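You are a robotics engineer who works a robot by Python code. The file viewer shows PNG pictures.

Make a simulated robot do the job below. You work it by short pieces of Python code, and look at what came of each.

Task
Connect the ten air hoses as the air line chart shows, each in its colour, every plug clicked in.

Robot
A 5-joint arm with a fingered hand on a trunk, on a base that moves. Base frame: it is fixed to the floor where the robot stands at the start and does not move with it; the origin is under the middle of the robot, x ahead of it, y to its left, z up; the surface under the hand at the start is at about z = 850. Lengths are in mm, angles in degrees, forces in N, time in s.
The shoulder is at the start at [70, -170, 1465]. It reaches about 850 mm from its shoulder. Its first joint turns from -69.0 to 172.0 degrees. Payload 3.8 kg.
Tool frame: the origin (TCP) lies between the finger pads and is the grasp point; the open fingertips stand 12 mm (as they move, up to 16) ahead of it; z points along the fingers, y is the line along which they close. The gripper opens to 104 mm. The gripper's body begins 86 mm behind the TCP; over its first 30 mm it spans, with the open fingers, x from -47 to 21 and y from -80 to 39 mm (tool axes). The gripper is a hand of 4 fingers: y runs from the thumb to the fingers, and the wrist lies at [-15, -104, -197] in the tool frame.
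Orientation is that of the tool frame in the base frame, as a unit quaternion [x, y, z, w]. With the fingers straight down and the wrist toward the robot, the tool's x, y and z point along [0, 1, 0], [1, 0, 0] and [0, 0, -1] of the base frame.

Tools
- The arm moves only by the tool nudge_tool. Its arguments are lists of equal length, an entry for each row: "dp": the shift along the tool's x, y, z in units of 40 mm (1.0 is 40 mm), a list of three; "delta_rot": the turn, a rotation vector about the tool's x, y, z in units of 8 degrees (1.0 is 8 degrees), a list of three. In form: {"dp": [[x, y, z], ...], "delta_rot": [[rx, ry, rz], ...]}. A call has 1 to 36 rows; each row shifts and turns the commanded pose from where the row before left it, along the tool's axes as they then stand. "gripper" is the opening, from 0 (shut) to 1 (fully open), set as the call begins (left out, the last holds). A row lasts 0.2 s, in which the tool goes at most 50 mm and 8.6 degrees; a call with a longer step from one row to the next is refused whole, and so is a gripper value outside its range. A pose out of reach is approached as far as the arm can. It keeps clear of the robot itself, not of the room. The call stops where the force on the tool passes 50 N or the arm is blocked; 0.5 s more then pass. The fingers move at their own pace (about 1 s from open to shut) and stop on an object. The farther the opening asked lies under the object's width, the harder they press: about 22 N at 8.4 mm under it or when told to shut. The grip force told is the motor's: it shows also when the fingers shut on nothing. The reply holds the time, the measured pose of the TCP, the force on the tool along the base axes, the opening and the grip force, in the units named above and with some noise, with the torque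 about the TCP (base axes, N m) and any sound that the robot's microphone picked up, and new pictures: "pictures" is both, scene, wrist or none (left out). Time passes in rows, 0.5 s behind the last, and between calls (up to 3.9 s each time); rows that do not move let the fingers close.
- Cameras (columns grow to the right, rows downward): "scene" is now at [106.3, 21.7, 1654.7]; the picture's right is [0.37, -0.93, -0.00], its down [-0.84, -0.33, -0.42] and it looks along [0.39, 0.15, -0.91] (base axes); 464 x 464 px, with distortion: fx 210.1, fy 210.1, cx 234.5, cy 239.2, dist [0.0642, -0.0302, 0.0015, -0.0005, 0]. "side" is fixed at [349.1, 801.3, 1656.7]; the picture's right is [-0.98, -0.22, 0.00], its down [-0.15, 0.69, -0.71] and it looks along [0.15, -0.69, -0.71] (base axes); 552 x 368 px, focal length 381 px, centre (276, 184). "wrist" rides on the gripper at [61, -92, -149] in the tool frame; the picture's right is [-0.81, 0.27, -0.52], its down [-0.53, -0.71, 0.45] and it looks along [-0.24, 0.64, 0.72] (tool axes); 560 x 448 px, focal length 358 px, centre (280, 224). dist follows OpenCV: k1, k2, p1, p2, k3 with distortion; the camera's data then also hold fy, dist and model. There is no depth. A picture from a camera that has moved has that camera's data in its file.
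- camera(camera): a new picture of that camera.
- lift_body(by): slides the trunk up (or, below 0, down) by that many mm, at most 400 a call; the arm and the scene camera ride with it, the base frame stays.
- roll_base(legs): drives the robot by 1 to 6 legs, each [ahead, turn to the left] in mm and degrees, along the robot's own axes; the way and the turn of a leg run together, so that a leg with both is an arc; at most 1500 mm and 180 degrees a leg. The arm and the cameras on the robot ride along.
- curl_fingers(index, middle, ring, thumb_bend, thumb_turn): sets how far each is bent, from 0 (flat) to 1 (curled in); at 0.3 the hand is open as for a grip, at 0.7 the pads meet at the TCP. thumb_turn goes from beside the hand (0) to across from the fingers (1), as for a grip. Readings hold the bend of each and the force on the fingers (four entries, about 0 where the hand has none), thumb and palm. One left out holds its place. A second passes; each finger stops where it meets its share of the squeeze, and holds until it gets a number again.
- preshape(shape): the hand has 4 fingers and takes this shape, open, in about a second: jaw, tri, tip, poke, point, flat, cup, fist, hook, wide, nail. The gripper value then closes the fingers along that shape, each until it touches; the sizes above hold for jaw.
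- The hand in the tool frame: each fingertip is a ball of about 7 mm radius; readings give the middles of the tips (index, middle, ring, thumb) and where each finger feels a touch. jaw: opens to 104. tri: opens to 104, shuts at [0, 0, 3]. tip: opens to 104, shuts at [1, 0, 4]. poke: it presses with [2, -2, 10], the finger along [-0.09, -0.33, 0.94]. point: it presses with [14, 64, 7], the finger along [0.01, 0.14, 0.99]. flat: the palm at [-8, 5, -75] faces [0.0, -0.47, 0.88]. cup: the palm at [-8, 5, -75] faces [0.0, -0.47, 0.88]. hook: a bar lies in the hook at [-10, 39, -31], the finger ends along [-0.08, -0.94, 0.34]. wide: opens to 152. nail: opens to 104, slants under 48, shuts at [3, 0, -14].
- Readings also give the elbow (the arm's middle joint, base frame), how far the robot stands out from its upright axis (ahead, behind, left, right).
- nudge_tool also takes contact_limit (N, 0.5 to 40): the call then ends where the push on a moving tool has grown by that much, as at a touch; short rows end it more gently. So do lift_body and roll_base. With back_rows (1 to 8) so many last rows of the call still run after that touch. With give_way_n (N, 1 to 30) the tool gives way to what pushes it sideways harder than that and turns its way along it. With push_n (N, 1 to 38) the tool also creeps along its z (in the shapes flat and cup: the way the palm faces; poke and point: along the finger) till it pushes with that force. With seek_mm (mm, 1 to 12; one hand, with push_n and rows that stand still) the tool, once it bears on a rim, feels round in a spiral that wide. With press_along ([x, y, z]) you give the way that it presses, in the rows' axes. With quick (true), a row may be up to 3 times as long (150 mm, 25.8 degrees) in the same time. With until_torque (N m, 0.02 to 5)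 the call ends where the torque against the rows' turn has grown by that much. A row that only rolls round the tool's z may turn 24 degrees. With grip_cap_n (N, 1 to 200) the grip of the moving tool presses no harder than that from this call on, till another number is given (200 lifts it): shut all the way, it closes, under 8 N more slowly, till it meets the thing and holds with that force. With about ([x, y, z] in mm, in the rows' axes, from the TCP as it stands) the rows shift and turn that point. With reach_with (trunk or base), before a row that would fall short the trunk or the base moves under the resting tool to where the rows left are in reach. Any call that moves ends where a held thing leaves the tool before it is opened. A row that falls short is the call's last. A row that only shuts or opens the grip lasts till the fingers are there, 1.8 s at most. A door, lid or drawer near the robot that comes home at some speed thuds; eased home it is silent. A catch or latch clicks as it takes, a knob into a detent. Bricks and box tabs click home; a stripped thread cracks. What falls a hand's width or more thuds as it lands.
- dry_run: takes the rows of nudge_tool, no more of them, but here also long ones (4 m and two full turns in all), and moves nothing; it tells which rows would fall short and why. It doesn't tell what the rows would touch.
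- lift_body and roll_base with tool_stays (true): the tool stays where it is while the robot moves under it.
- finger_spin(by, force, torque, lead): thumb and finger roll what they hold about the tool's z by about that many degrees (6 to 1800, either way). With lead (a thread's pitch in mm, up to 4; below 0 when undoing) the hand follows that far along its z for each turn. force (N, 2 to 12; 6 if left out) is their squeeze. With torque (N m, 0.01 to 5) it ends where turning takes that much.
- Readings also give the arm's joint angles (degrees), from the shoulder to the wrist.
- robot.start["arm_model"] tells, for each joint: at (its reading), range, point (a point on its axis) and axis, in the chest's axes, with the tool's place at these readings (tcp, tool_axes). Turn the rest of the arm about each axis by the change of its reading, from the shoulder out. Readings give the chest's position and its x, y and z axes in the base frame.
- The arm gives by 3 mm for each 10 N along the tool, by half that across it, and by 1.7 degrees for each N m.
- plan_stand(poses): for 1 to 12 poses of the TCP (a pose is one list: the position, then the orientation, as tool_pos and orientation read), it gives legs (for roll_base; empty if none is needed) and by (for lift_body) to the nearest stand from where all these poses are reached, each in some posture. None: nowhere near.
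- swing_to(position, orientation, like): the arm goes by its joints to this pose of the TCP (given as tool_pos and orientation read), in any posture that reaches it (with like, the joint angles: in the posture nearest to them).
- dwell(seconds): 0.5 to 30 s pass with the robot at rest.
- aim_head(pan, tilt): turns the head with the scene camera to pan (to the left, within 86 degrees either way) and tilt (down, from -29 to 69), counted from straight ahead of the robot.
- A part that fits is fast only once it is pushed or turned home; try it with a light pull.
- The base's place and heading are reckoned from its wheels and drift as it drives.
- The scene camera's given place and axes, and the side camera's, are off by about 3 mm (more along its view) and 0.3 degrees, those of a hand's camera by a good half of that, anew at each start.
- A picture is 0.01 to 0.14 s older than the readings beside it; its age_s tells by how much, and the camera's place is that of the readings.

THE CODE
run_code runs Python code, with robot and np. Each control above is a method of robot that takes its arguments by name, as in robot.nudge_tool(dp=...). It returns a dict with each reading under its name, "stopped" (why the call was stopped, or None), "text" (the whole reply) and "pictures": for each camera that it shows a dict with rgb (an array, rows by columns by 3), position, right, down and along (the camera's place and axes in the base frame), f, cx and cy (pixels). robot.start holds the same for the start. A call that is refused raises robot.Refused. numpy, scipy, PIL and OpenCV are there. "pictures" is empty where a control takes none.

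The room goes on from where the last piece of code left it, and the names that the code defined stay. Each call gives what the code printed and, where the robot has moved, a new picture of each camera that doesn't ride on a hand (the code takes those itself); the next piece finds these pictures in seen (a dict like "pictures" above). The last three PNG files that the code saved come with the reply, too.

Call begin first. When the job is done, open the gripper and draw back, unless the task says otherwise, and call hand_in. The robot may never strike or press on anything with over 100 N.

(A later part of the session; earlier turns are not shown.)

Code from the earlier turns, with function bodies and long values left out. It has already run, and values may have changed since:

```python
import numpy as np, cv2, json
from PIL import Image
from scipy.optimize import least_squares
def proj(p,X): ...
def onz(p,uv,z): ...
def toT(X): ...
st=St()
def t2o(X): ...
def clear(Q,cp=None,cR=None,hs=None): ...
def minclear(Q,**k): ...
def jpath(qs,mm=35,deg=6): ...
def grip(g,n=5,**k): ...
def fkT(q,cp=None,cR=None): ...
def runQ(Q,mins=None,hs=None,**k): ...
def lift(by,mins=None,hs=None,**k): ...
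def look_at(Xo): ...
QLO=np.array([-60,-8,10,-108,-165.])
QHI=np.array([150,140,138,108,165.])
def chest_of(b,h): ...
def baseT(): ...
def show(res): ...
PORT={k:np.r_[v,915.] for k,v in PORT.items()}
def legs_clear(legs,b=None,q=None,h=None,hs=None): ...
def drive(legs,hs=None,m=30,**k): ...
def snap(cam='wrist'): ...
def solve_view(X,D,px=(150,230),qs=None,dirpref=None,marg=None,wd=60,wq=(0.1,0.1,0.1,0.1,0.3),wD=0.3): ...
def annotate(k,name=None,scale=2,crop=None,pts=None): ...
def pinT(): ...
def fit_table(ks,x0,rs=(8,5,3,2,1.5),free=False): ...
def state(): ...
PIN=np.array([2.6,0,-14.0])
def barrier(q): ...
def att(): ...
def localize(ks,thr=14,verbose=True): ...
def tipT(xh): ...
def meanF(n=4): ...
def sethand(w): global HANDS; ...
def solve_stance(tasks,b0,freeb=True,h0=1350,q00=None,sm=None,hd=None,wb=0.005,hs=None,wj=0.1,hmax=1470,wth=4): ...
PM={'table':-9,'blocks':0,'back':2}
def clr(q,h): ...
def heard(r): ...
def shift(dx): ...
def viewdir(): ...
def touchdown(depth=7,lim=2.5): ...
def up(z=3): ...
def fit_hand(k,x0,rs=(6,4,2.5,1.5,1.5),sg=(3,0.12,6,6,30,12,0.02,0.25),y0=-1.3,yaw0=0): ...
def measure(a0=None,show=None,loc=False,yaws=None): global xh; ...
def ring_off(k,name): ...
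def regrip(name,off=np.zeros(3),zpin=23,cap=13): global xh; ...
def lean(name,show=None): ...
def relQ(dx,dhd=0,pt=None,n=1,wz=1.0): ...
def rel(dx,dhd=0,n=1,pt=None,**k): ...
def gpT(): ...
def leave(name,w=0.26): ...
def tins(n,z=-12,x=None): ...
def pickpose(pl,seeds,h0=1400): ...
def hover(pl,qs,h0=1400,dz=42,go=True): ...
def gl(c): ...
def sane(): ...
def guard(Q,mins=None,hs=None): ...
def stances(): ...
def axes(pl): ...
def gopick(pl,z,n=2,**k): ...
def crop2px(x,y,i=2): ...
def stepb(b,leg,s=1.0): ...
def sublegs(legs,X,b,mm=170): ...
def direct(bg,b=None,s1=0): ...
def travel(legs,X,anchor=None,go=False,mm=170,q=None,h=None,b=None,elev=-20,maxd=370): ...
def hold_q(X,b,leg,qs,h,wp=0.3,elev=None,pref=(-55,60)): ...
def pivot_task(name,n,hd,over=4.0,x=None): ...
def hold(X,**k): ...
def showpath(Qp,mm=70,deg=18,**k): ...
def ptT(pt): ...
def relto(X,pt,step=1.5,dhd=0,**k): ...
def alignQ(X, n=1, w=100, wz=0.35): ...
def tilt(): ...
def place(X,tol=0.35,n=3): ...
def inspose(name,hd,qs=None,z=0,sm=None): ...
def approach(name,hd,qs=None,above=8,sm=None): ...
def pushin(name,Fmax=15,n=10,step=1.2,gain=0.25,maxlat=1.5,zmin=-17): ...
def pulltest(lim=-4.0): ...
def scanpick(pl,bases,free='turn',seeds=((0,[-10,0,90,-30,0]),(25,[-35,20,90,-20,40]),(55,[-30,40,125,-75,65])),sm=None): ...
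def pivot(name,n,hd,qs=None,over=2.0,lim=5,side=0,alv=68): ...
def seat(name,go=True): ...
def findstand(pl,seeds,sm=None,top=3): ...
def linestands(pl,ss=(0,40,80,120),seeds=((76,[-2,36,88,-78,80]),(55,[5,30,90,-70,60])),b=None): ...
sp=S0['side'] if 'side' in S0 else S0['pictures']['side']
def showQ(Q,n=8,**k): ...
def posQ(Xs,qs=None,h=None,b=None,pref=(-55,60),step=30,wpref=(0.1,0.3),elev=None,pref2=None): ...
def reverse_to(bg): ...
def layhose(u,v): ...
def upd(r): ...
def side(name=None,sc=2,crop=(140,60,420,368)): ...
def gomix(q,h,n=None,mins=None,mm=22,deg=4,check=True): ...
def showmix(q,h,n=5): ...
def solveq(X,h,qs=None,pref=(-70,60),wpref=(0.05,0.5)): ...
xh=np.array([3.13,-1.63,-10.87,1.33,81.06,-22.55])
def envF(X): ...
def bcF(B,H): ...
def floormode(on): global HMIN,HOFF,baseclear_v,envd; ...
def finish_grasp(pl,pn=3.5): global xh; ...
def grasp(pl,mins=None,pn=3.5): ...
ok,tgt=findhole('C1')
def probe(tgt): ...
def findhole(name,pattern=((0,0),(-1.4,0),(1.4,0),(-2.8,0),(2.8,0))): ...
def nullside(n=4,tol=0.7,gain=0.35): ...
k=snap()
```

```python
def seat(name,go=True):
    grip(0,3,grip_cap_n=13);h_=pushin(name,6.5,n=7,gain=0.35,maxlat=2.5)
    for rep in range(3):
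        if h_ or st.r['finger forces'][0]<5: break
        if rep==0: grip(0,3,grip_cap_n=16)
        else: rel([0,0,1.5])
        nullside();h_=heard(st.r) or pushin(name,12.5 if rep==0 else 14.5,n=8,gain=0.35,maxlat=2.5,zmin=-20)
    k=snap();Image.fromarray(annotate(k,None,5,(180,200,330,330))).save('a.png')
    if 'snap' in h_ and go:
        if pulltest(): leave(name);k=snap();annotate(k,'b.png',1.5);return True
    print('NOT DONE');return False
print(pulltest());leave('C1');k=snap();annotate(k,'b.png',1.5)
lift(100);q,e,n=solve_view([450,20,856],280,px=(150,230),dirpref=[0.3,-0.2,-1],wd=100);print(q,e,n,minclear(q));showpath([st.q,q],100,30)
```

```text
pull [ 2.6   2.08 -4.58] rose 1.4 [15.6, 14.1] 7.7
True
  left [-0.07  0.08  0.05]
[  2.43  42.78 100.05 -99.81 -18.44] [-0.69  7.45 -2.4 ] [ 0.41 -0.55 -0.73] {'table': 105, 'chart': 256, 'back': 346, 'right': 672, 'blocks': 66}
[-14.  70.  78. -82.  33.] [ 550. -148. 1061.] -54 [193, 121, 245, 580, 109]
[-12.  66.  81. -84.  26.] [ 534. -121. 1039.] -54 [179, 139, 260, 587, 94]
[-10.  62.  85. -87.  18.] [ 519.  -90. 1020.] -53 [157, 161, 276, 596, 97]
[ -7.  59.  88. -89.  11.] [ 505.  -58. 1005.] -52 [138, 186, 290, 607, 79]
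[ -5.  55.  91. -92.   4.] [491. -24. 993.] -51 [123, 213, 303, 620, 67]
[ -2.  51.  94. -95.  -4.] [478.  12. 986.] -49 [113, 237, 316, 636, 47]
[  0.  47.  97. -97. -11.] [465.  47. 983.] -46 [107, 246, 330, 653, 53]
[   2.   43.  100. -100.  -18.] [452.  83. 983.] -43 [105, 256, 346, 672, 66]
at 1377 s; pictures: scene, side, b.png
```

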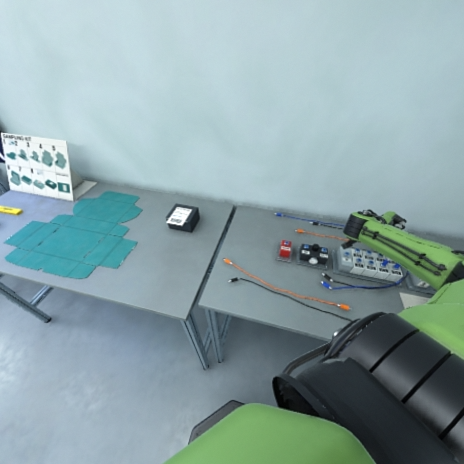

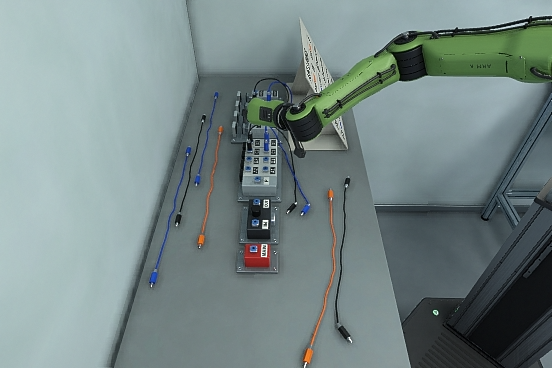

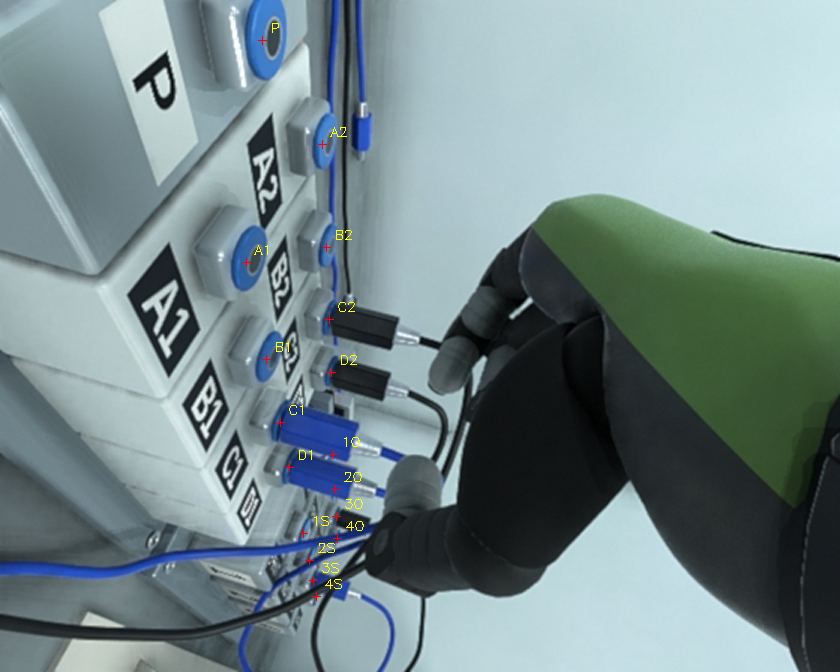

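```python
lift(1485-st.cp[2]);Image.fromarray(side(None,8,(275,190,325,230))).save('a.png')
def spt(x,y,z=856.3): 
    X=toT(onz(sp,(x,y),z));return X+[0,5,0]
print(spt(306,209),spt(292,208));sethand(10)
for n_,b_,qq in(('4S',(193,-45,30),[11,42,24,-106,60]),('4O',(166,-62,42),[-1,43,30,-96,58])):
  for hd in(-130,-142):
    res=solve_stance([tins(n_)],b_,True,1430,[qq],hd=[hd],sm={'blocks':4,'chart':42});print(n_,hd,end=' ');show(res)
```

```text
[431.24  15.63 856.3 ] [470.22  12.5  856.3 ]
4S -130 base [174.15 -44.44  34.03] cost 3.9 [131.77 355.56  39.92 262.01 385.  ]
    q [   7.   42.   24. -101.   64.] h 1443 err 0.6 hd -137 [50, 42, 101, 183, 3]
4S -142 base [182.06 -15.27  32.65] cost 2.3 [101.57 384.73  34.98 271.76 385.  ]
    q [  7.  44.  23. -99.  62.] h 1432 err 1.0 hd -138 [50, 42, 101, 182, 3]
4O -130 base [173.79   3.68  36.5 ] cost 0.3 [ 85.09 403.68  34.99 288.65 385.  ]
    q [  5.  49.  26. -98.  56.] h 1391 err 0.0 hd -129 [50, 42, 68, 187, 5]
4O -142 base [177.86  -9.3   34.61] cost 1.4 [ 96.71 390.7   34.98 278.03 385.  ]
    q [  13.   51.   21. -105.   56.] h 1362 err 0.0 hd -141 [50, 42, 44, 182, 5]
at 1379 s; pictures: scene, side, a.png
```

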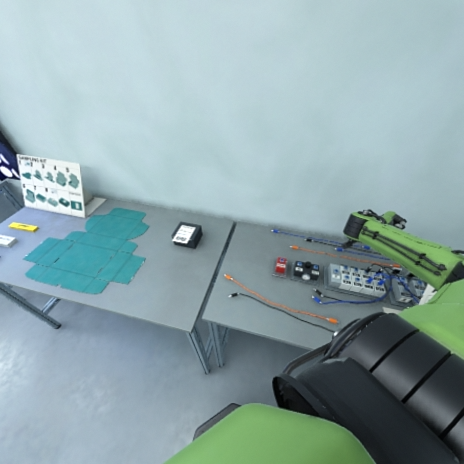

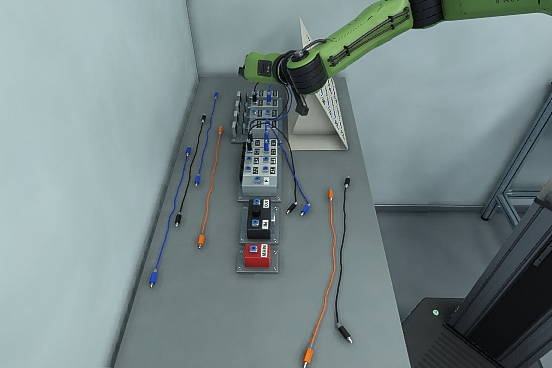

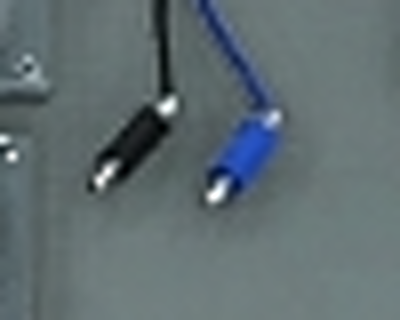

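```python
def splug(tip,back,o=(0,0),sc=1):
    a=spt(o[0]+tip[0]/sc,o[1]+tip[1]/sc);b=spt(o[0]+back[0]/sc,o[1]+back[1]/sc);d=(a-b)/np.linalg.norm(a-b);c=(a+b)/2-d*1;return np.array([c[0],c[1],np.degrees(np.arctan2(d[1],d[0]))])
pl_b=splug((209,201),(276,115),(275,190),8);pl_k=splug((95,189),(170,101),(275,190),8);print(pl_b,pl_k);sethand(21)
for pl_ in(pl_b,pl_k): scanpick(pl_,[(-90,-30),(-100,20)],seeds=((55,[-20,38,104,-92,100]),(40,[-10,35,110,-95,85])),sm={'blocks':-3})
QS=np.array([5,15,125,-60,60.]);showpath([st.q,QS],200,40)
lg=reverse_to([-100,10,52]);print(lg,legs_clear(lg,q=QS))
```

```text
[432.58  17.32  58.14] [470.73  11.87  57.05]
[-90. -30.  65.] 0.0 [-25.  38. 108. -92. 110.] 1369 0.0 -32 [-2, 102, 370, 478, 22] 165.0
[-90. -30.  65.] 0.0 [-25.  38. 108. -92. 110.] 1369 0.0 -32 [-2, 102, 370, 478, 22] 165.0
[-100.   20.   58.] 0.0 [-25.  40. 108. -88. 106.] 1365 0.0 -32 [-1, 125, 370, 488, 22] 167.0
[-100.   20.   56.] 0.0 [-23.  40. 112. -92. 103.] 1346 0.0 -32 [-2, 118, 370, 484, 22] 167.0
[-90. -30.  60.] 0.2 [-16.  38. 103. -92. 102.] 1357 0.4 -33 [-1, 92, 333, 484, -3] 165.0
[-90. -30.  60.] 0.2 [-16.  38. 103. -92. 102.] 1357 0.4 -33 [-1, 92, 333, 484, -3] 165.0
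[-100.   20.   56.] 0.2 [-18.  39.  99. -84. 100.] 1378 0.4 -33 [-1, 123, 333, 503, -3] 167.0
[-100.   20.   52.] 0.2 [-14.  38. 106. -91.  95.] 1339 0.4 -33 [-1, 109, 333, 496, -3] 167.0
[-15.  70.  78. -82.  33.] [ 549. -149. 1182.] -54 [314, 124, 246, 579, 228]
[-12.  62.  85. -78.  37.] [ 536.  -69. 1120.] -45 [262, 171, 262, 591, 193]
[ -9.  55.  92. -75.  41.] [ 517.   23. 1081.] -32 [222, 253, 282, 610, 148]
[ -6.  47.  98. -72.  45.] [ 494.  121. 1066.] -16 [206, 292, 307, 635, 140]
[ -3.  39. 105. -69.  49.] [ 468.  218. 1077.] 1 [216, 312, 334, 666, 176]
[ -1.  31. 112. -66.  52.] [ 439.  308. 1112.] 17 [250, 336, 365, 703, 228]
[  2.  23. 118. -63.  56.] [ 407.  383. 1169.] 30 [292, 368, 397, 743, 298]
[  5.  15. 125. -60.  60.] [ 374.  439. 1242.] 38 [288, 406, 431, 786, 350]
[[0.0, 68.40891980756629], [-202.49942300243399, 0.0], [0.0, -60.7521084154443]] {'table': 259.99060446823654, 'chart': 246.0998132375584, 'back': 386.3682204201521, 'right': 635.1155207150504, 'blocks': 332.1640797497667, 'base': 141.99719846780863}
at 1379 s; pictures: none, as the robot has not moved
```

```python
runQ(jpath([st.q,QS],35,6),mins={'blocks':60,'chart':50});drive(reverse_to([-100,10,55]));k=snap();localize([k]);grip(0.205,3);sethand(21)
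q,h=hover(pl_b,[-23,40,112,-92,103],1346,go=False);showmix(q,h+90,5)
```

```text
t 1391.3 stop None | T [ 402.91  351.93 1231.5 ] q [  5.5  14.6 125.  -60.6  59.9] h 1484.6 F [-0.9, 0.2, 0.1] w 27.5 ff 0.1 
   base [-101.53   11.2    54.14]
localize: too few 0
final [-19.34  39.05 115.02 -97.25  98.84] 1320 {'al': 89.9, 'tilt': 0.0, 'yaw': 0.0} {'table': -2, 'chart': 103, 'back': 370, 'right': 480, 'blocks': 22} err 0.1
[  6.  15. 125. -61.  60.] 1485 [ 400.  343. 1243.] 48 [261, 257, 403, 641, 348]
[  1.  19. 123. -68.  68.] 1470 [ 411.  296. 1158.] 41 [249, 224, 389, 611, 265]
[ -4.  24. 121. -75.  75.] 1455 [ 418.  236. 1083.] 31 [225, 197, 379, 573, 193]
[ -9.  29. 119. -83.  83.] 1440 [ 423.  167. 1022.] 14 [163, 176, 374, 538, 136]
[-14.  34. 117. -90.  91.] 1425 [426.  91. 977.] -8 [117, 160, 373, 506, 90]
[-19.  39. 115. -97.  99.] 1410 [428.  14. 947.] -32 [88, 146, 374, 477, 75]
at 1393 s; pictures: scene, side
```

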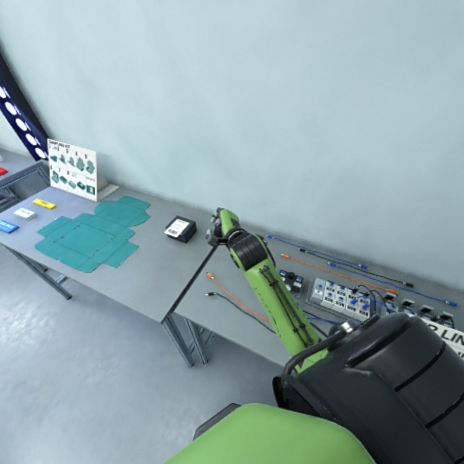

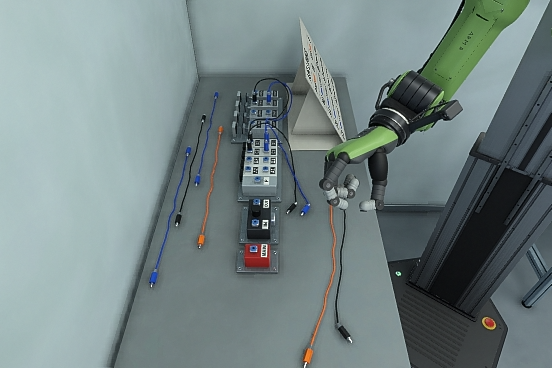

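```python
gomix(q,h+90,n=2,mm=30,deg=6);k=snap();localize([k]);lift(-38,mins=PM)
k=snap();localize([k]);x,info,im=fit_table([k],pl_b,rs=(14,10,6,3,2,1.5));print(x,info['inl']);xk,info,im2=fit_table([k],pl_k,rs=(14,10,6,3,2,1.5));print(xk,info['inl']);annotate(k,'a.png',1.5);Image.fromarray(np.hstack([im,im2])).save('b.png');state()
```

```text
localize n 4 shift [-1.29  4.38  0.4  -1.14] rms 0.23 dz -0.64
localize n 3 shift [ 1.82 -0.51  0.11  1.28] rms 0.06 dz 0.64
[431.55  17.25  59.47 856.32   0.    -0.72] 0.86
[470.3   13.29  55.57 856.25   0.06  -1.05] 0.8
  pin [428.52  17.12 910.43] F [1.6, -0.3, 1.3] [0.58, 0.1, -0.25] w 21.7 ff 0.1 [0.0, 0.0, 0.0, 0.0, 0.1, 0.1] tips [[2.5, 18.0, -13.9], [2.1, -19.5, -15.3]] touch None h 1369.4
at 1401 s; pictures: scene, side, a.png, b.png
```

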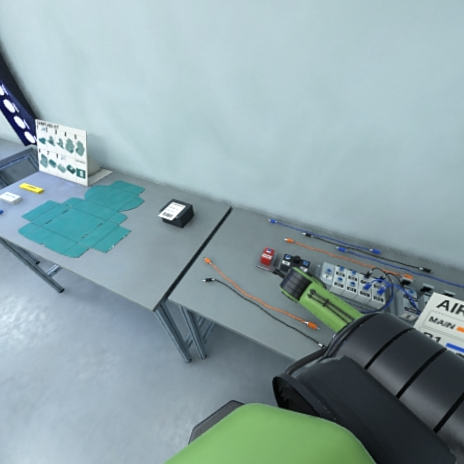

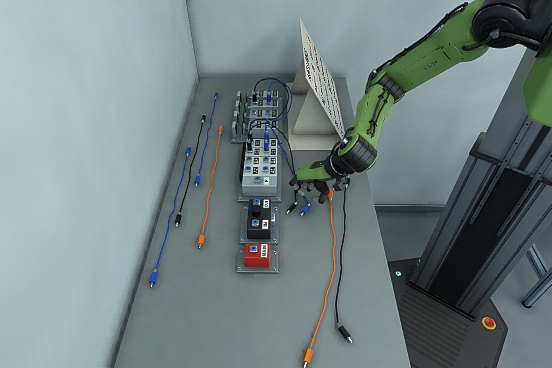

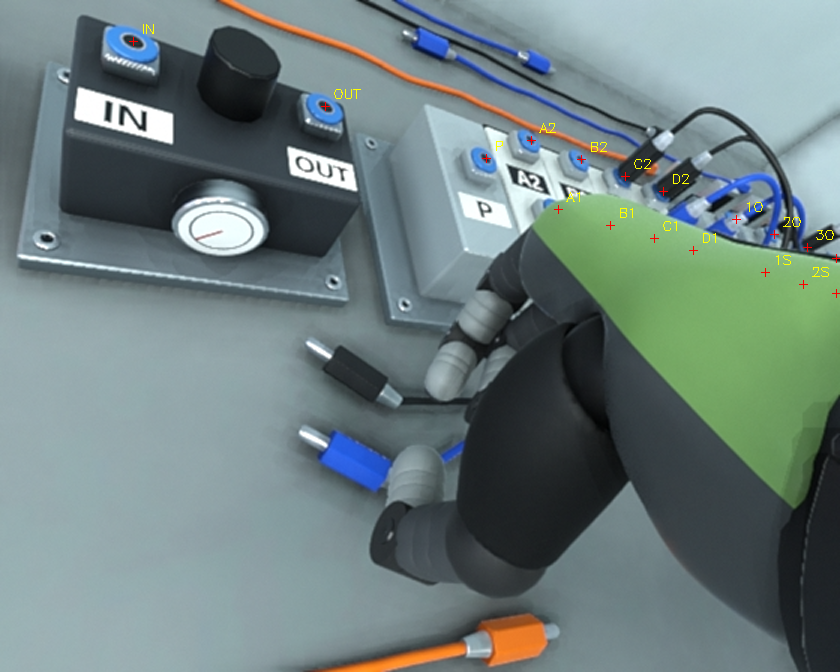

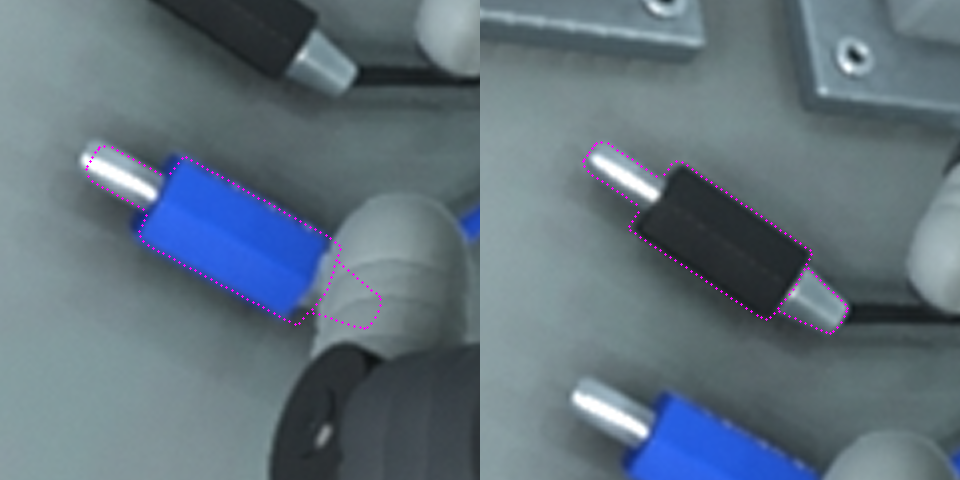

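```python
pl=x[:3].copy();xd,yd=axes(pl);pl[:2]+=-1.2*yd+0.8*xd
im=grasp(pl);Image.fromarray(im).save('a.png')
```

```text
err [-0.2  -0.13 -0.41] {'al': 90.2, 'tilt': 0.4, 'yaw': 0.1}
  pin [431.02  17.33 866.35] F [0.2, -0.1, -0.5] None w 21.4 ff 0.0 [0.4, 0.1, 0.0, 0.0, 0.1, 0.1] tips [[3.1, 18.1, -13.2], [2.1, -19.5, -15.3]] touch [[0.9, 35.0, -17.9], None, None, None] h 1333.6
Traceback (most recent call last):
  File "code209", line 2, in <module>
    im=grasp(pl);Image.fromarray(im).save('a.png')
  File "code191", line 14, in grasp
    if pinT()[2]>858.8 and not(pinT()[2]<861 and t is not None and t[2]>-8 and t[1]<20): raise Exception('touched high')
                                                                                         ^^^^^^^^^^^^^^^^^^^^^^^^^^^^^^^
Exception: touched high
at 1404 s; pictures: scene, side
```

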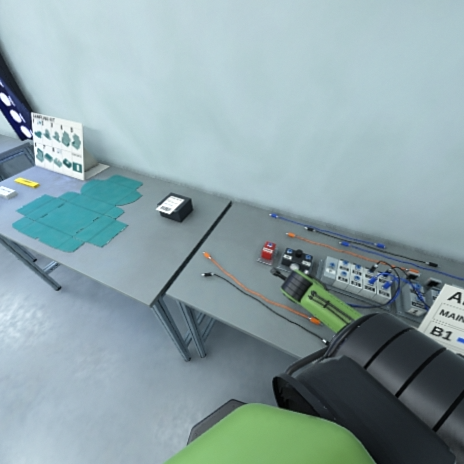

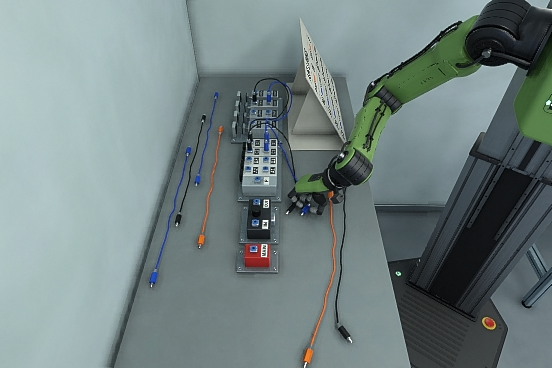

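```python
print(st.r['stopped']);k=snap();Image.fromarray(annotate(k,None,5,(180,180,350,350))).save('a.png');state()
```

```text
stopped in row 3: the force on the tool changed by as much as was asked; the commanded pose now lies on the row's line, as far along as the tool got
  pin [430.57  17.48 865.83] F [1.2, -0.4, 0.4] [-0.3, -0.09, 0.2] w 21.8 ff 0.0 [0.1, 0.0, 0.0, 0.0, 0.0, 0.1] tips [[2.8, 16.9, -14.0], [2.1, -19.5, -15.3]] touch None h 1333.6
at 1405 s; pictures: scene, side, a.png
```

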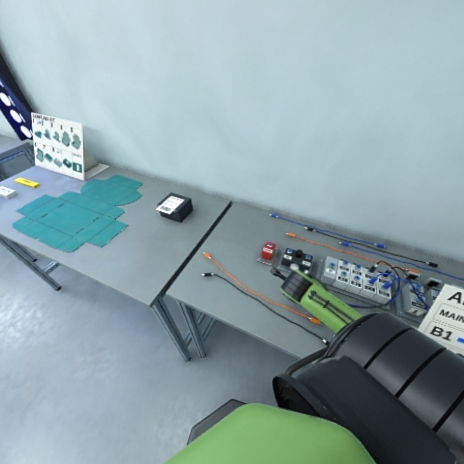

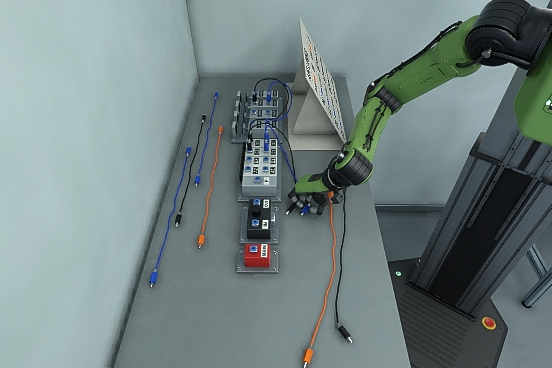

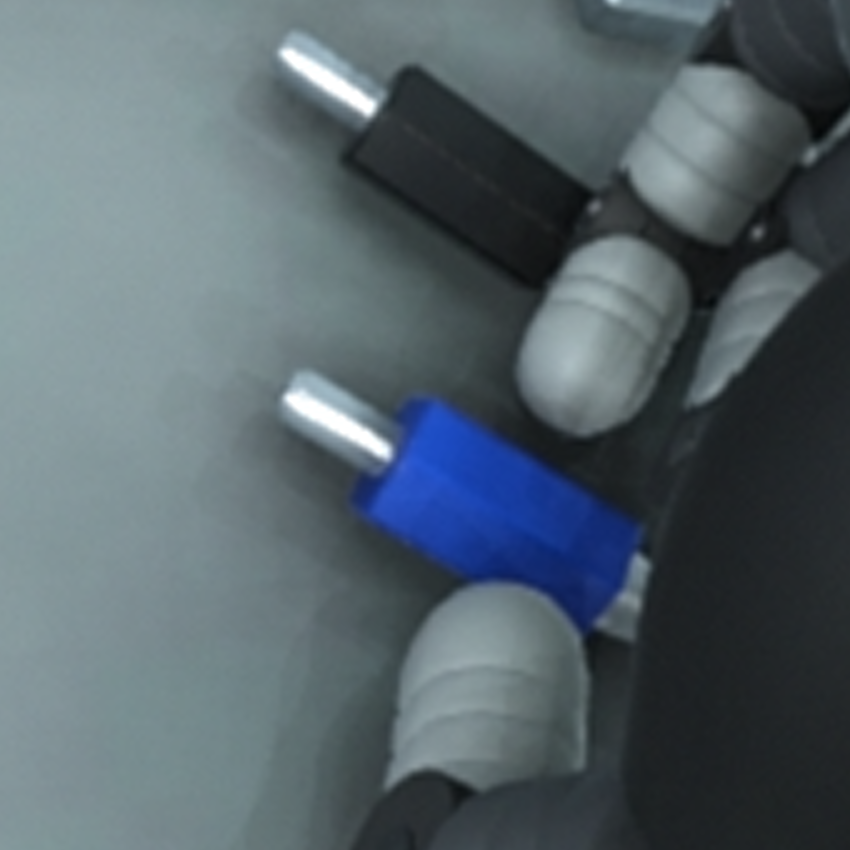

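```python
z=pinT()[2];pe=np.r_[pl[:2]-21*yd,pl[2]];gopick(pl,z+0.6,1);gopick(np.r_[pl[:2]-8*yd,pl[2]],z,4,contact_limit=6);gopick(pe,z-1.5,6,contact_limit=6);state()
gopick(np.r_[pe[:2]+4*yd,pl[2]],z+3,2);lift(22,mins=PM)
k=snap();x,info,im=fit_table([k],np.r_[pl[:2]-14*yd,pl[2]],rs=(16,12,8,5,3,2,1.5));print(x,info['inl']);Image.fromarray(np.hstack([annotate(k,None,3,(170,190,330,350)),im])).save('a.png')
```

```text
pin [413.57  29.78 865.2 ] F [0.4, 0.3, -0.1] None w 21.8 ff 0.1 [0.1, 0.1, 0.1, 0.0, 0.1, 0.0] tips [[2.8, 16.9, -14.0], [2.1, -19.5, -15.3]] touch None h 1333.6
[415.32  19.28  88.52 856.27  -0.03   0.35] 0.66
at 1410 s; pictures: scene, side, a.png
```

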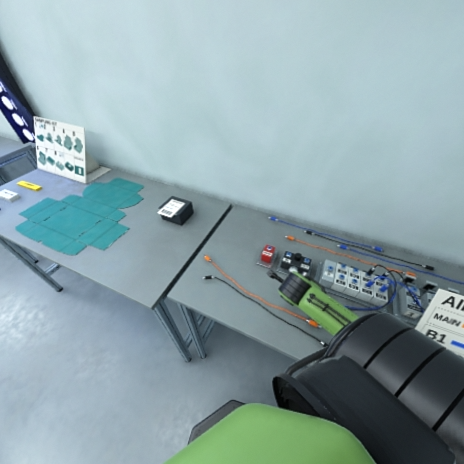

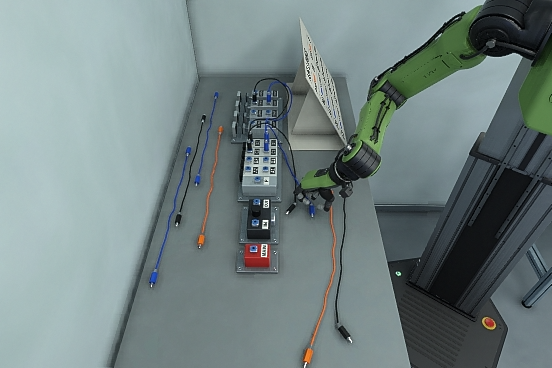

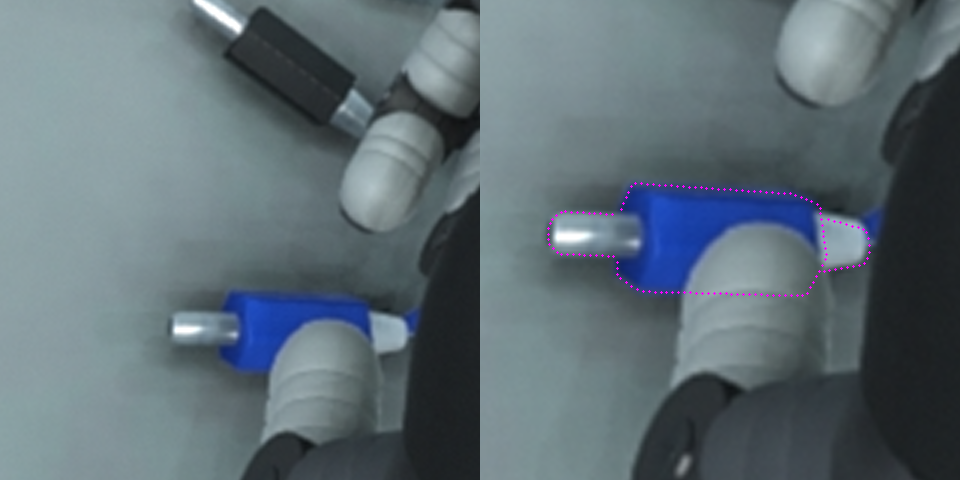

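```python
def pickat(pl,qs,h0,dz=45,rs=(10,6,3,2,1.5),off=(0,0),show='a.png'):
    q,h=hover(pl,qs,h0,go=False);gomix(q,h+dz,mins={'table':15,'blocks':12,'chart':30})
    k=snap();localize([k]);x,info,im=fit_table([k],pl,rs=rs);print('plug',x,info['inl'])
    if info['inl']<0.55 or np.linalg.norm(x[:2]-pl[:2])>15: Image.fromarray(np.hstack([im,annotate(k,None,3,(170,190,330,350))])).save(show);raise Exception('fit')
    p=x[:3].copy();xd,yd=axes(p);p[:2]+=off[0]*xd+off[1]*yd;im2=grasp(p);Image.fromarray(np.hstack([cv2.resize(im,(650,650)),im2])).save(show);return p
lift(25);pl=pickat(x[:3].copy(),[-35,45,115,-70,85],1340)
```

```text
final [-32.36  45.24 117.23 -71.93  85.58] 1339 {'al': 90.0, 'tilt': 0.0, 'yaw': -0.1} {'table': -1, 'chart': 108, 'back': 381, 'right': 429, 'blocks': 31} err 0.0
localize n 2 shift [-0.57  0.62  0.13 -0.76] rms 0.02 dz -0.12
plug [414.14  20.51  89.05 856.29  -0.01   0.12] 0.93
err [0.19 0.07 0.22] {'al': 89.9, 'tilt': 0.1, 'yaw': 0.4}
  pin [414.59  20.37 856.85] F [0.4, 0.2, 1.9] None w 21.9 ff 0.0 [1.8, 0.0, 0.0, 0.0, 0.0, 0.1] tips [[1.7, 18.0, -14.6], [2.1, -19.5, -15.3]] touch [[5.9, 13.7, -6.9], None, None, None] h 1353.5
  pin [414.72  20.07 856.55] F [0.4, 0.0, 3.3] [-0.13, -0.52, 4.14] w 11.4 ff 4.9 [6.5, 0.1, 0.0, 0.1, 4.3, 0.1] tips [[3.6, 12.9, -14.0], [2.8, -13.7, -16.0]] touch [[3.6, 10.6, -12.2], None, None, [3.1, -8.0, -13.3]] h 1353.5
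  pin [415.21  19.55 869.29] F [-0.1, 0.3, -0.6] [-0.07, 0.15, -0.36] w 8.3 ff 10.1 [8.5, 0.0, 0.0, 0.0, 8.1, 0.0] tips [[3.8, 10.4, -13.9], [1.3, -14.0, -15.7]] touch [[3.5, 5.5, -13.3], None, None, [2.0, -8.0, -13.0]] h 1365.0
[ 1.83 -0.53 -9.7  -4.84 92.14 40.78] 0.92
at 1426 s; pictures: scene, side, a.png
```

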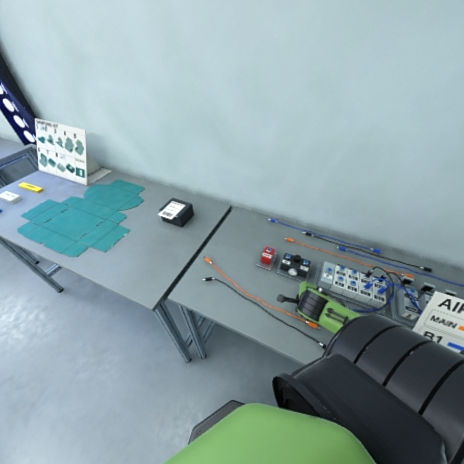

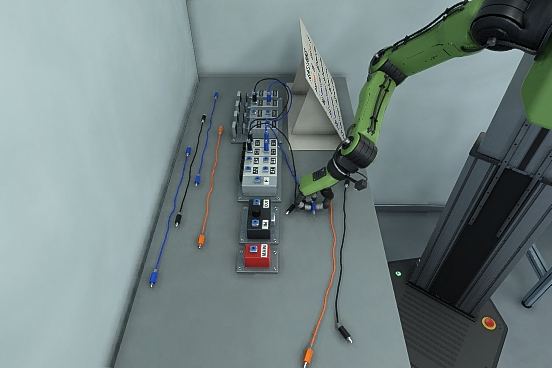

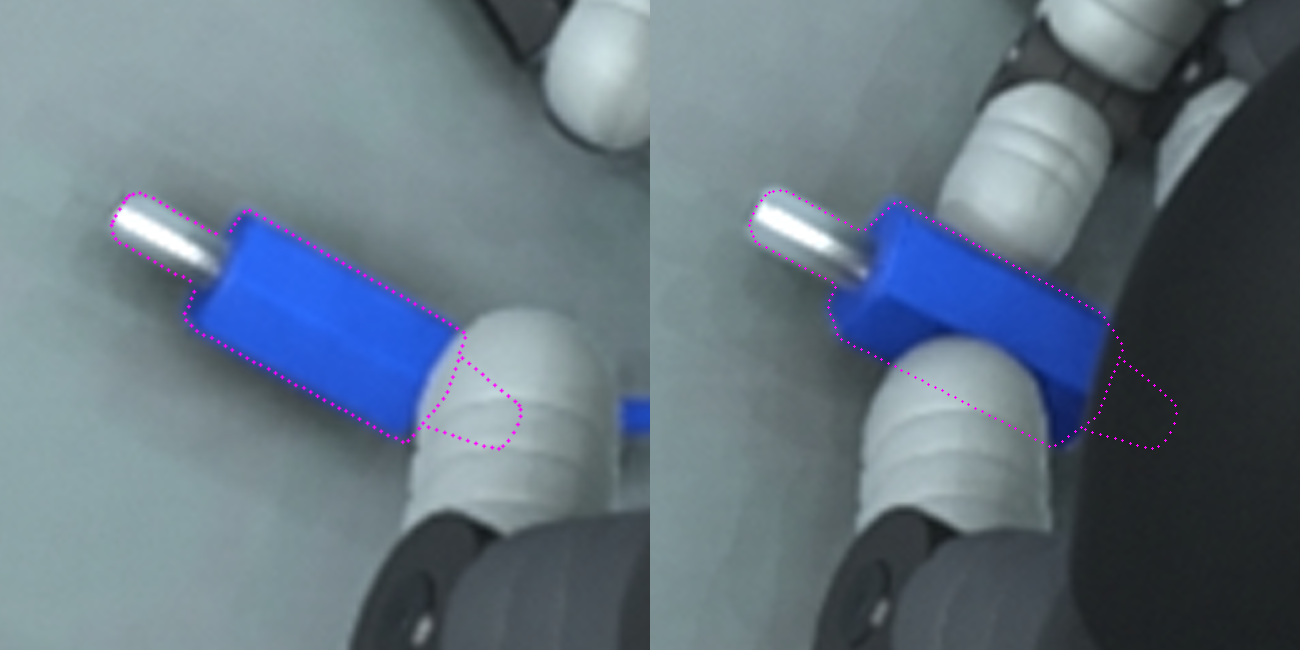

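```python
lift(1485-st.cp[2]);hold([470,-20,1080]);b4=np.array([180,-15,33.])
b1=stepb(baseT(),[-110,0]);lg=direct(b4,b=b1);print(b1,lg)
q_,b_=travel([[-110.,0]],[470,-40,1085],'C1');q_,b_=travel(lg[:1],[510,-70,1100],'C1',q=q_,b=b_);q_,b_=travel(lg[1:2],[620,-130,1085],'C1',q=q_,b=b_);q_,b_=travel(lg[2:],[680,-240,1070],'C1',q=q_,b=b_)
for nm in('4S','4O','2S'):
    res=solve_stance([pivot_task(nm,(1,0),-138)],b4,False,1400,[[7,44,23,-99,62]],hd=[-138],sm={'blocks':3});print('piv',nm,end=' ');show(res)
```

```text
hold [-46.  75. 123. -68.  60.] [ 471.  -19. 1079.] 167
[-164.88  -81.56   54.77] [[0.0, -43.850847631737906], [351.24722297576136, 0.0], [0.0, 22.07702625814946]]
[-110.    0.] [-45.  80. 118. -57.  60.] [ 502.    5. 1085.] [ 438.  -85. 1085.] clr 116 tether 232 base 83
[  0. -11.] [-18.  58. 106. -53.  60.] [ 506.   -6. 1100.] [ 508. -135. 1100.] clr 68 tether 233 base 83
[  0. -11.] [  2.  35. 102. -61.  59.] [ 506.   -4. 1101.] [ 508. -133. 1101.] clr 60 tether 234 base 83
[  0. -11.] [ 17.  17.  94. -70.  55.] [ 508.   -1. 1103.] [ 511. -130. 1103.] clr 60 tether 238 base 83
[  0. -11.] [ 32.   3.  78. -80.  53.] [ 511.   -0. 1101.] [ 514. -130. 1101.] clr 60 tether 237 base 83
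[117.   0.] [ 34.   5.  67. -62.  59.] [ 563. -141. 1085.] [ 678. -118. 1085.] clr 60 tether 200 base 83
[117.   0.] [ 27.   5.  87. -95.  57.] [ 567. -137. 1085.] [ 682. -115. 1085.] clr 60 tether 204 base 161
[117.   0.] [  24.    1.   91. -108.   27.] [ 599.  -86. 1071.] [ 714.  -64. 1071.] clr 57 tether 237 base 84
[ 0. 11.] [  26.    5.   78. -108.   14.] [ 704. -116. 1029.] [ 714.  -14. 1029.] clr 47 tether 247 base 60
[ 0. 11.] [  21.   13.   78. -108.   12.] [ 700. -114. 1000.] [ 709.  -13. 1000.] clr 46 tether 236 base 36
piv 4S base [180. -15.  33.] cost 1.4 [101.76 385.    36.3  273.07 385.  ]
    q [  9.  44.  18. -97.  57.] h 1438 err 0.7 hd -139 [54, 54, 105, 183, 2]
piv 4O base [180. -15.  33.] cost 1.1 [101.76 385.    36.3  273.07 385.  ]
    q [   9.   48.   29. -106.   53.] h 1386 err 0.1 hd -138 [54, 39, 58, 184, 5]
piv 2S base [180. -15.  33.] cost 13.7 [101.76 385.    36.3  273.07 385.  ]
    q [  20.   35.   10. -105.   69.] h 1470 err 2.5 hd -150 [52, 58, 86, 306, 1]
at 1430 s; pictures: scene, side
```

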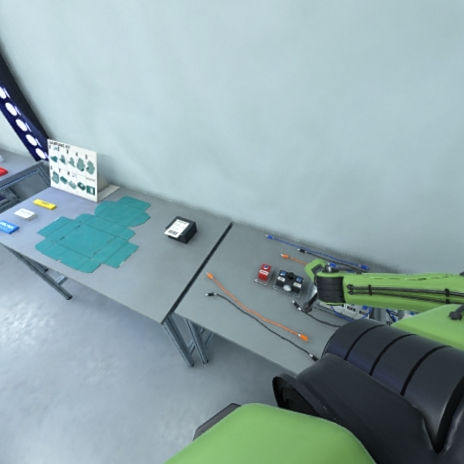

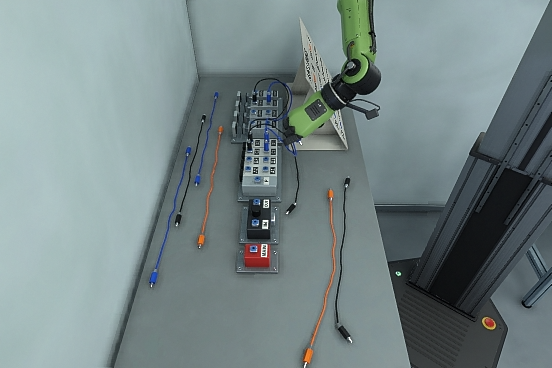

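```python
def hold_q(X,b,leg,qs,h,wp=0.3,elev=None,pref=(-55,60)):
    bs=[stepb(b,leg,s) for s in(0,.5,1)];ch=[chest_of(x,h) for x in bs]
    def f(q):
        p,R=fkT(q,*ch[1]);res=[wp*(p+R@PIN-X)*[1,1,1.2],0.5*barrier(q),0.05*(q-qs),[0.15*(q[3]-pref[0]),0.3*(q[4]-pref[1])]]
        for cp,cR in ch: res.append([1.5*max(0,60-v[0]) for k,v in clear(q,cp,cR).items()])
        return np.concatenate(res)
    s=min([least_squares(f,np.clip(s0,QLO+.01,QHI-.01),bounds=(QLO,QHI),max_nfev=40) for s0 in(qs,np.array([-25,50,120,-60,60.]))],key=lambda s:s.cost);q=s.x;P=[];C=[]
    for cp,cR in ch: p,R=fkT(q,cp,cR);P.append(p+R@PIN);C.append(min(v[0] for v in clear(q,cp,cR).values()))
    return q,np.array(P),min(C)
q_,b_=travel([[-110.,0]],[470,-40,1085],'C1');q_,b_=travel(lg[:1],[510,-70,1100],'C1',q=q_,b=b_);q_,b_=travel(lg[1:2],[620,-130,1085],'C1',q=q_,b=b_);q_,b_=travel(lg[2:],[680,-240,1070],'C1',q=q_,b=b_)
cp,cR=chest_of(b4,1485);showpath([q_,[-27,55,82,-78,58],[9,44,18,-97,57]],100,25,cp=cp,cR=cR)
```

```text
[-110.    0.] [-45.  80. 118. -57.  60.] [ 502.    5. 1085.] [ 438.  -85. 1085.] clr 116 tether 232 base 83
[  0. -11.] [-18.  58. 106. -53.  60.] [ 506.   -6. 1100.] [ 508. -135. 1100.] clr 68 tether 233 base 83
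[  0. -11.] [  2.  35. 102. -61.  59.] [ 506.   -4. 1101.] [ 508. -133. 1101.] clr 60 tether 234 base 83
[  0. -11.] [ 17.  17.  94. -70.  55.] [ 508.   -1. 1103.] [ 511. -130. 1103.] clr 60 tether 238 base 83
[  0. -11.] [ 32.   3.  78. -80.  53.] [ 511.   -0. 1101.] [ 514. -130. 1101.] clr 60 tether 237 base 83
[117.   0.] [ 34.   5.  67. -62.  59.] [ 563. -141. 1085.] [ 678. -118. 1085.] clr 60 tether 200 base 83
[117.   0.] [ 16.   5.  99. -82.  60.] [ 556. -133. 1088.] [ 671. -111. 1088.] clr 59 tether 200 base 161
[117.   0.] [-14.   5. 126. -62.  58.] [ 542. -112. 1096.] [ 657.  -90. 1096.] clr 58 tether 205 base 84
[ 0. 11.] [-22.  42. 122. -61.  60.] [ 654. -290. 1076.] [ 698. -194. 1076.] clr 60 tether 204 base 60
[ 0. 11.] [-40.  66. 123. -59.  60.] [ 656. -287. 1070.] [ 700. -191. 1070.] clr 90 tether 200 base 36
[-40.  66. 123. -59.  60.] [ 700. -191. 1068.] -1 [209, 127, 108, 268, 135]
[-38.  64. 116. -62.  60.] [ 719. -240. 1052.] -14 [194, 123, 85, 271, 134]
[-36.  62. 109. -65.  59.] [ 731. -289. 1039.] -26 [181, 118, 71, 275, 132]
[-33.  61. 103. -68.  59.] [ 733. -338. 1028.] -38 [170, 110, 66, 280, 122]
[-31.  59.  96. -72.  59.] [ 728. -384. 1018.] -50 [159, 103, 70, 285, 111]
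[-29.  57.  89. -75.  58.] [ 715. -427. 1009.] -60 [150, 95, 78, 288, 99]
[-27.  55.  82. -78.  58.] [ 695. -465. 1001.] -71 [142, 87, 92, 250, 82]
[-23.  54.  75. -80.  58.] [ 689. -491.  999.] -78 [141, 82, 94, 222, 82]
[-19.  53.  68. -82.  58.] [ 679. -513.  997.] -86 [139, 79, 101, 200, 81]
[-15.  51.  61. -84.  58.] [ 664. -529.  995.] -94 [137, 77, 111, 181, 78]
[-11.  50.  54. -86.  58.] [ 647. -539.  991.] -102 [133, 77, 104, 166, 72]
[ -7.  49.  46. -89.  57.] [ 627. -543.  988.] -109 [129, 77, 100, 157, 65]
[ -3.  48.  39. -91.  57.] [ 605. -542.  984.] -117 [126, 79, 98, 154, 57]
[  1.  46.  32. -93.  57.] [ 583. -534.  980.] -125 [120, 82, 98, 158, 48]
[  5.  45.  25. -95.  57.] [ 561. -521.  978.] -132 [111, 85, 100, 168, 40]
[  9.  44.  18. -97.  57.] [ 540. -503.  977.] -139 [102, 68, 104, 183, 34]
at 1430 s; pictures: none, as the robot has not moved
```

```python
def gocyl(bg,anchor,back=110,X1=(510,-70,1100),X2=(620,-130,1085),X3=(680,-240,1070)):
    if back: travel([[-float(back),0]],[470,-40,1085],anchor,go=True)
    lg=direct(bg);travel(lg[:1],X1,anchor,go=True);lg=direct(bg);L_=[l for l in lg if abs(l[0])>1][0]
    travel([L_],X2,anchor,go=True);travel([[0,bg[2]-baseT()[2]]],X3,anchor,go=True)
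gocyl(b4,'C1')
def tether(Q,anchor,**k): return max(np.linalg.norm((lambda p,R:p+R@PIN)(*fkT(q,**k))-PORT[anchor]-[0,0,36]) for q in Q)
Q=posQ([[700,-400,1040],[650,-480,1010],[590,-500,995]],pref=(-97,57),wpref=(0.3,0.3),step=20);showQ(Q,9);print(tether(Q,'C1'));side('a.png')
```

```text
base [-170.19  -83.7    54.57] {'pin': [435.2, -88.3, 1085.7], 'elev': -62, 'azim': 143, 'hd': 13} [9.2, 8.7] 8.6
  base [-168.43  -84.1    10.87] {'pin': [513.4, -128.8, 1099.4], 'elev': -6, 'azim': 58, 'hd': 4} [8.1, 7.6] 8.3
  base [182.75 -13.33  10.57] {'pin': [653.1, -87.1, 1095.1], 'elev': 10, 'azim': 58, 'hd': 9} [8.4, 7.9] 8.0
  base [185.09 -17.48  33.17] {'pin': [692.6, -188.8, 1069.6], 'elev': -48, 'azim': 110, 'hd': -1} [7.2, 7.2] 7.6
[-41.  66. 125. -59.  60.] [ 693. -189. 1069.] stem [-0.4  0.9 -0.3] hd -1 [211, 128, 115, 266, 134]
[-43.  69. 123. -64.  59.] [ 694. -227. 1064.] stem [-0.3  0.8 -0.5] hd -11 [205, 129, 112, 264, 131]
[-43.  68. 118. -70.  59.] [ 696. -285. 1056.] stem [-0.2  0.8 -0.6] hd -27 [197, 124, 107, 263, 140]
[-40.  65. 111. -77.  58.] [ 698. -342. 1048.] stem [-0.1  0.7 -0.7] hd -42 [189, 117, 101, 267, 138]
[-36.  62. 104. -81.  58.] [ 699. -381. 1043.] stem [ 0.1  0.7 -0.7] hd -53 [184, 112, 98, 273, 130]
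[-32.  58.  97. -86.  58.] [ 690. -416. 1034.] stem [ 0.2  0.6 -0.8] hd -64 [175, 100, 100, 282, 108]
[-26.  53.  85. -92.  57.] [ 660. -464. 1016.] stem [ 0.3  0.5 -0.8] hd -82 [158, 82, 120, 251, 73]
[-27.  51.  80. -93.  57.] [ 620. -490. 1002.] stem [ 0.3  0.4 -0.9] hd -90 [144, 64, 156, 225, 54]
[-31.  50.  81. -93.  57.] [ 590. -500.  995.] stem [ 0.2  0.4 -0.9] hd -91 [136, 47, 184, 216, 56]
331.6600817141199
at 1463 s; pictures: scene, side, a.png
```

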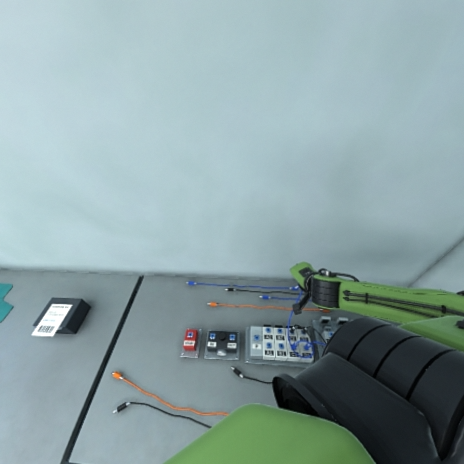

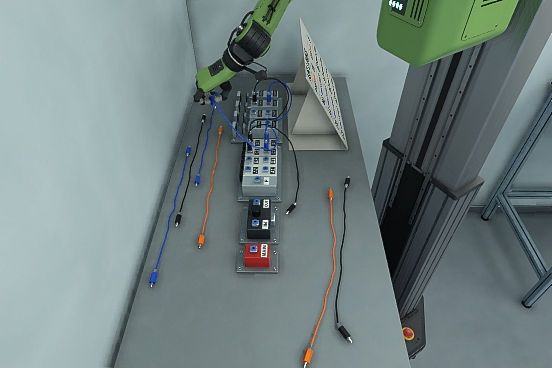

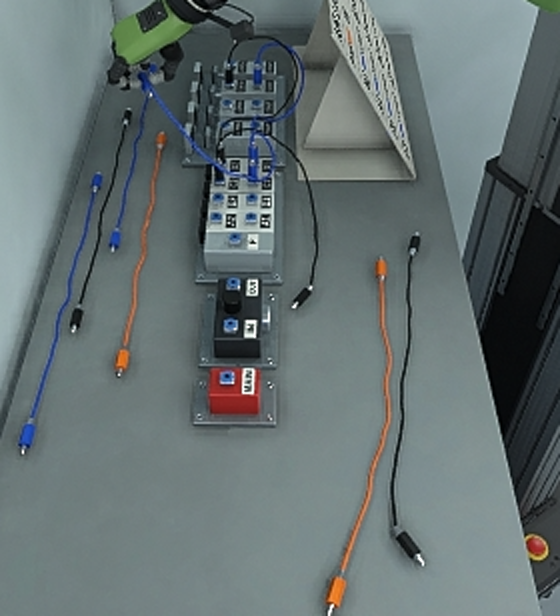

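```python
p1=look_at(t2o([570,-170,980]));u_=proj(p1,t2o([580,-170,980])).astype(int)
a_=cv2.resize(p1['rgb'][u_[1]-60:u_[1]+60,u_[0]-60:u_[0]+60],(840,840),interpolation=cv2.INTER_CUBIC);b_=side(None,7,(190,70,310,190))
Image.fromarray(np.hstack([a_,b_])).save('a.png');k=snap();annotate(k,'b.png',2)
```

```text
at 1465 s; pictures: scene, side, a.png, b.png
```

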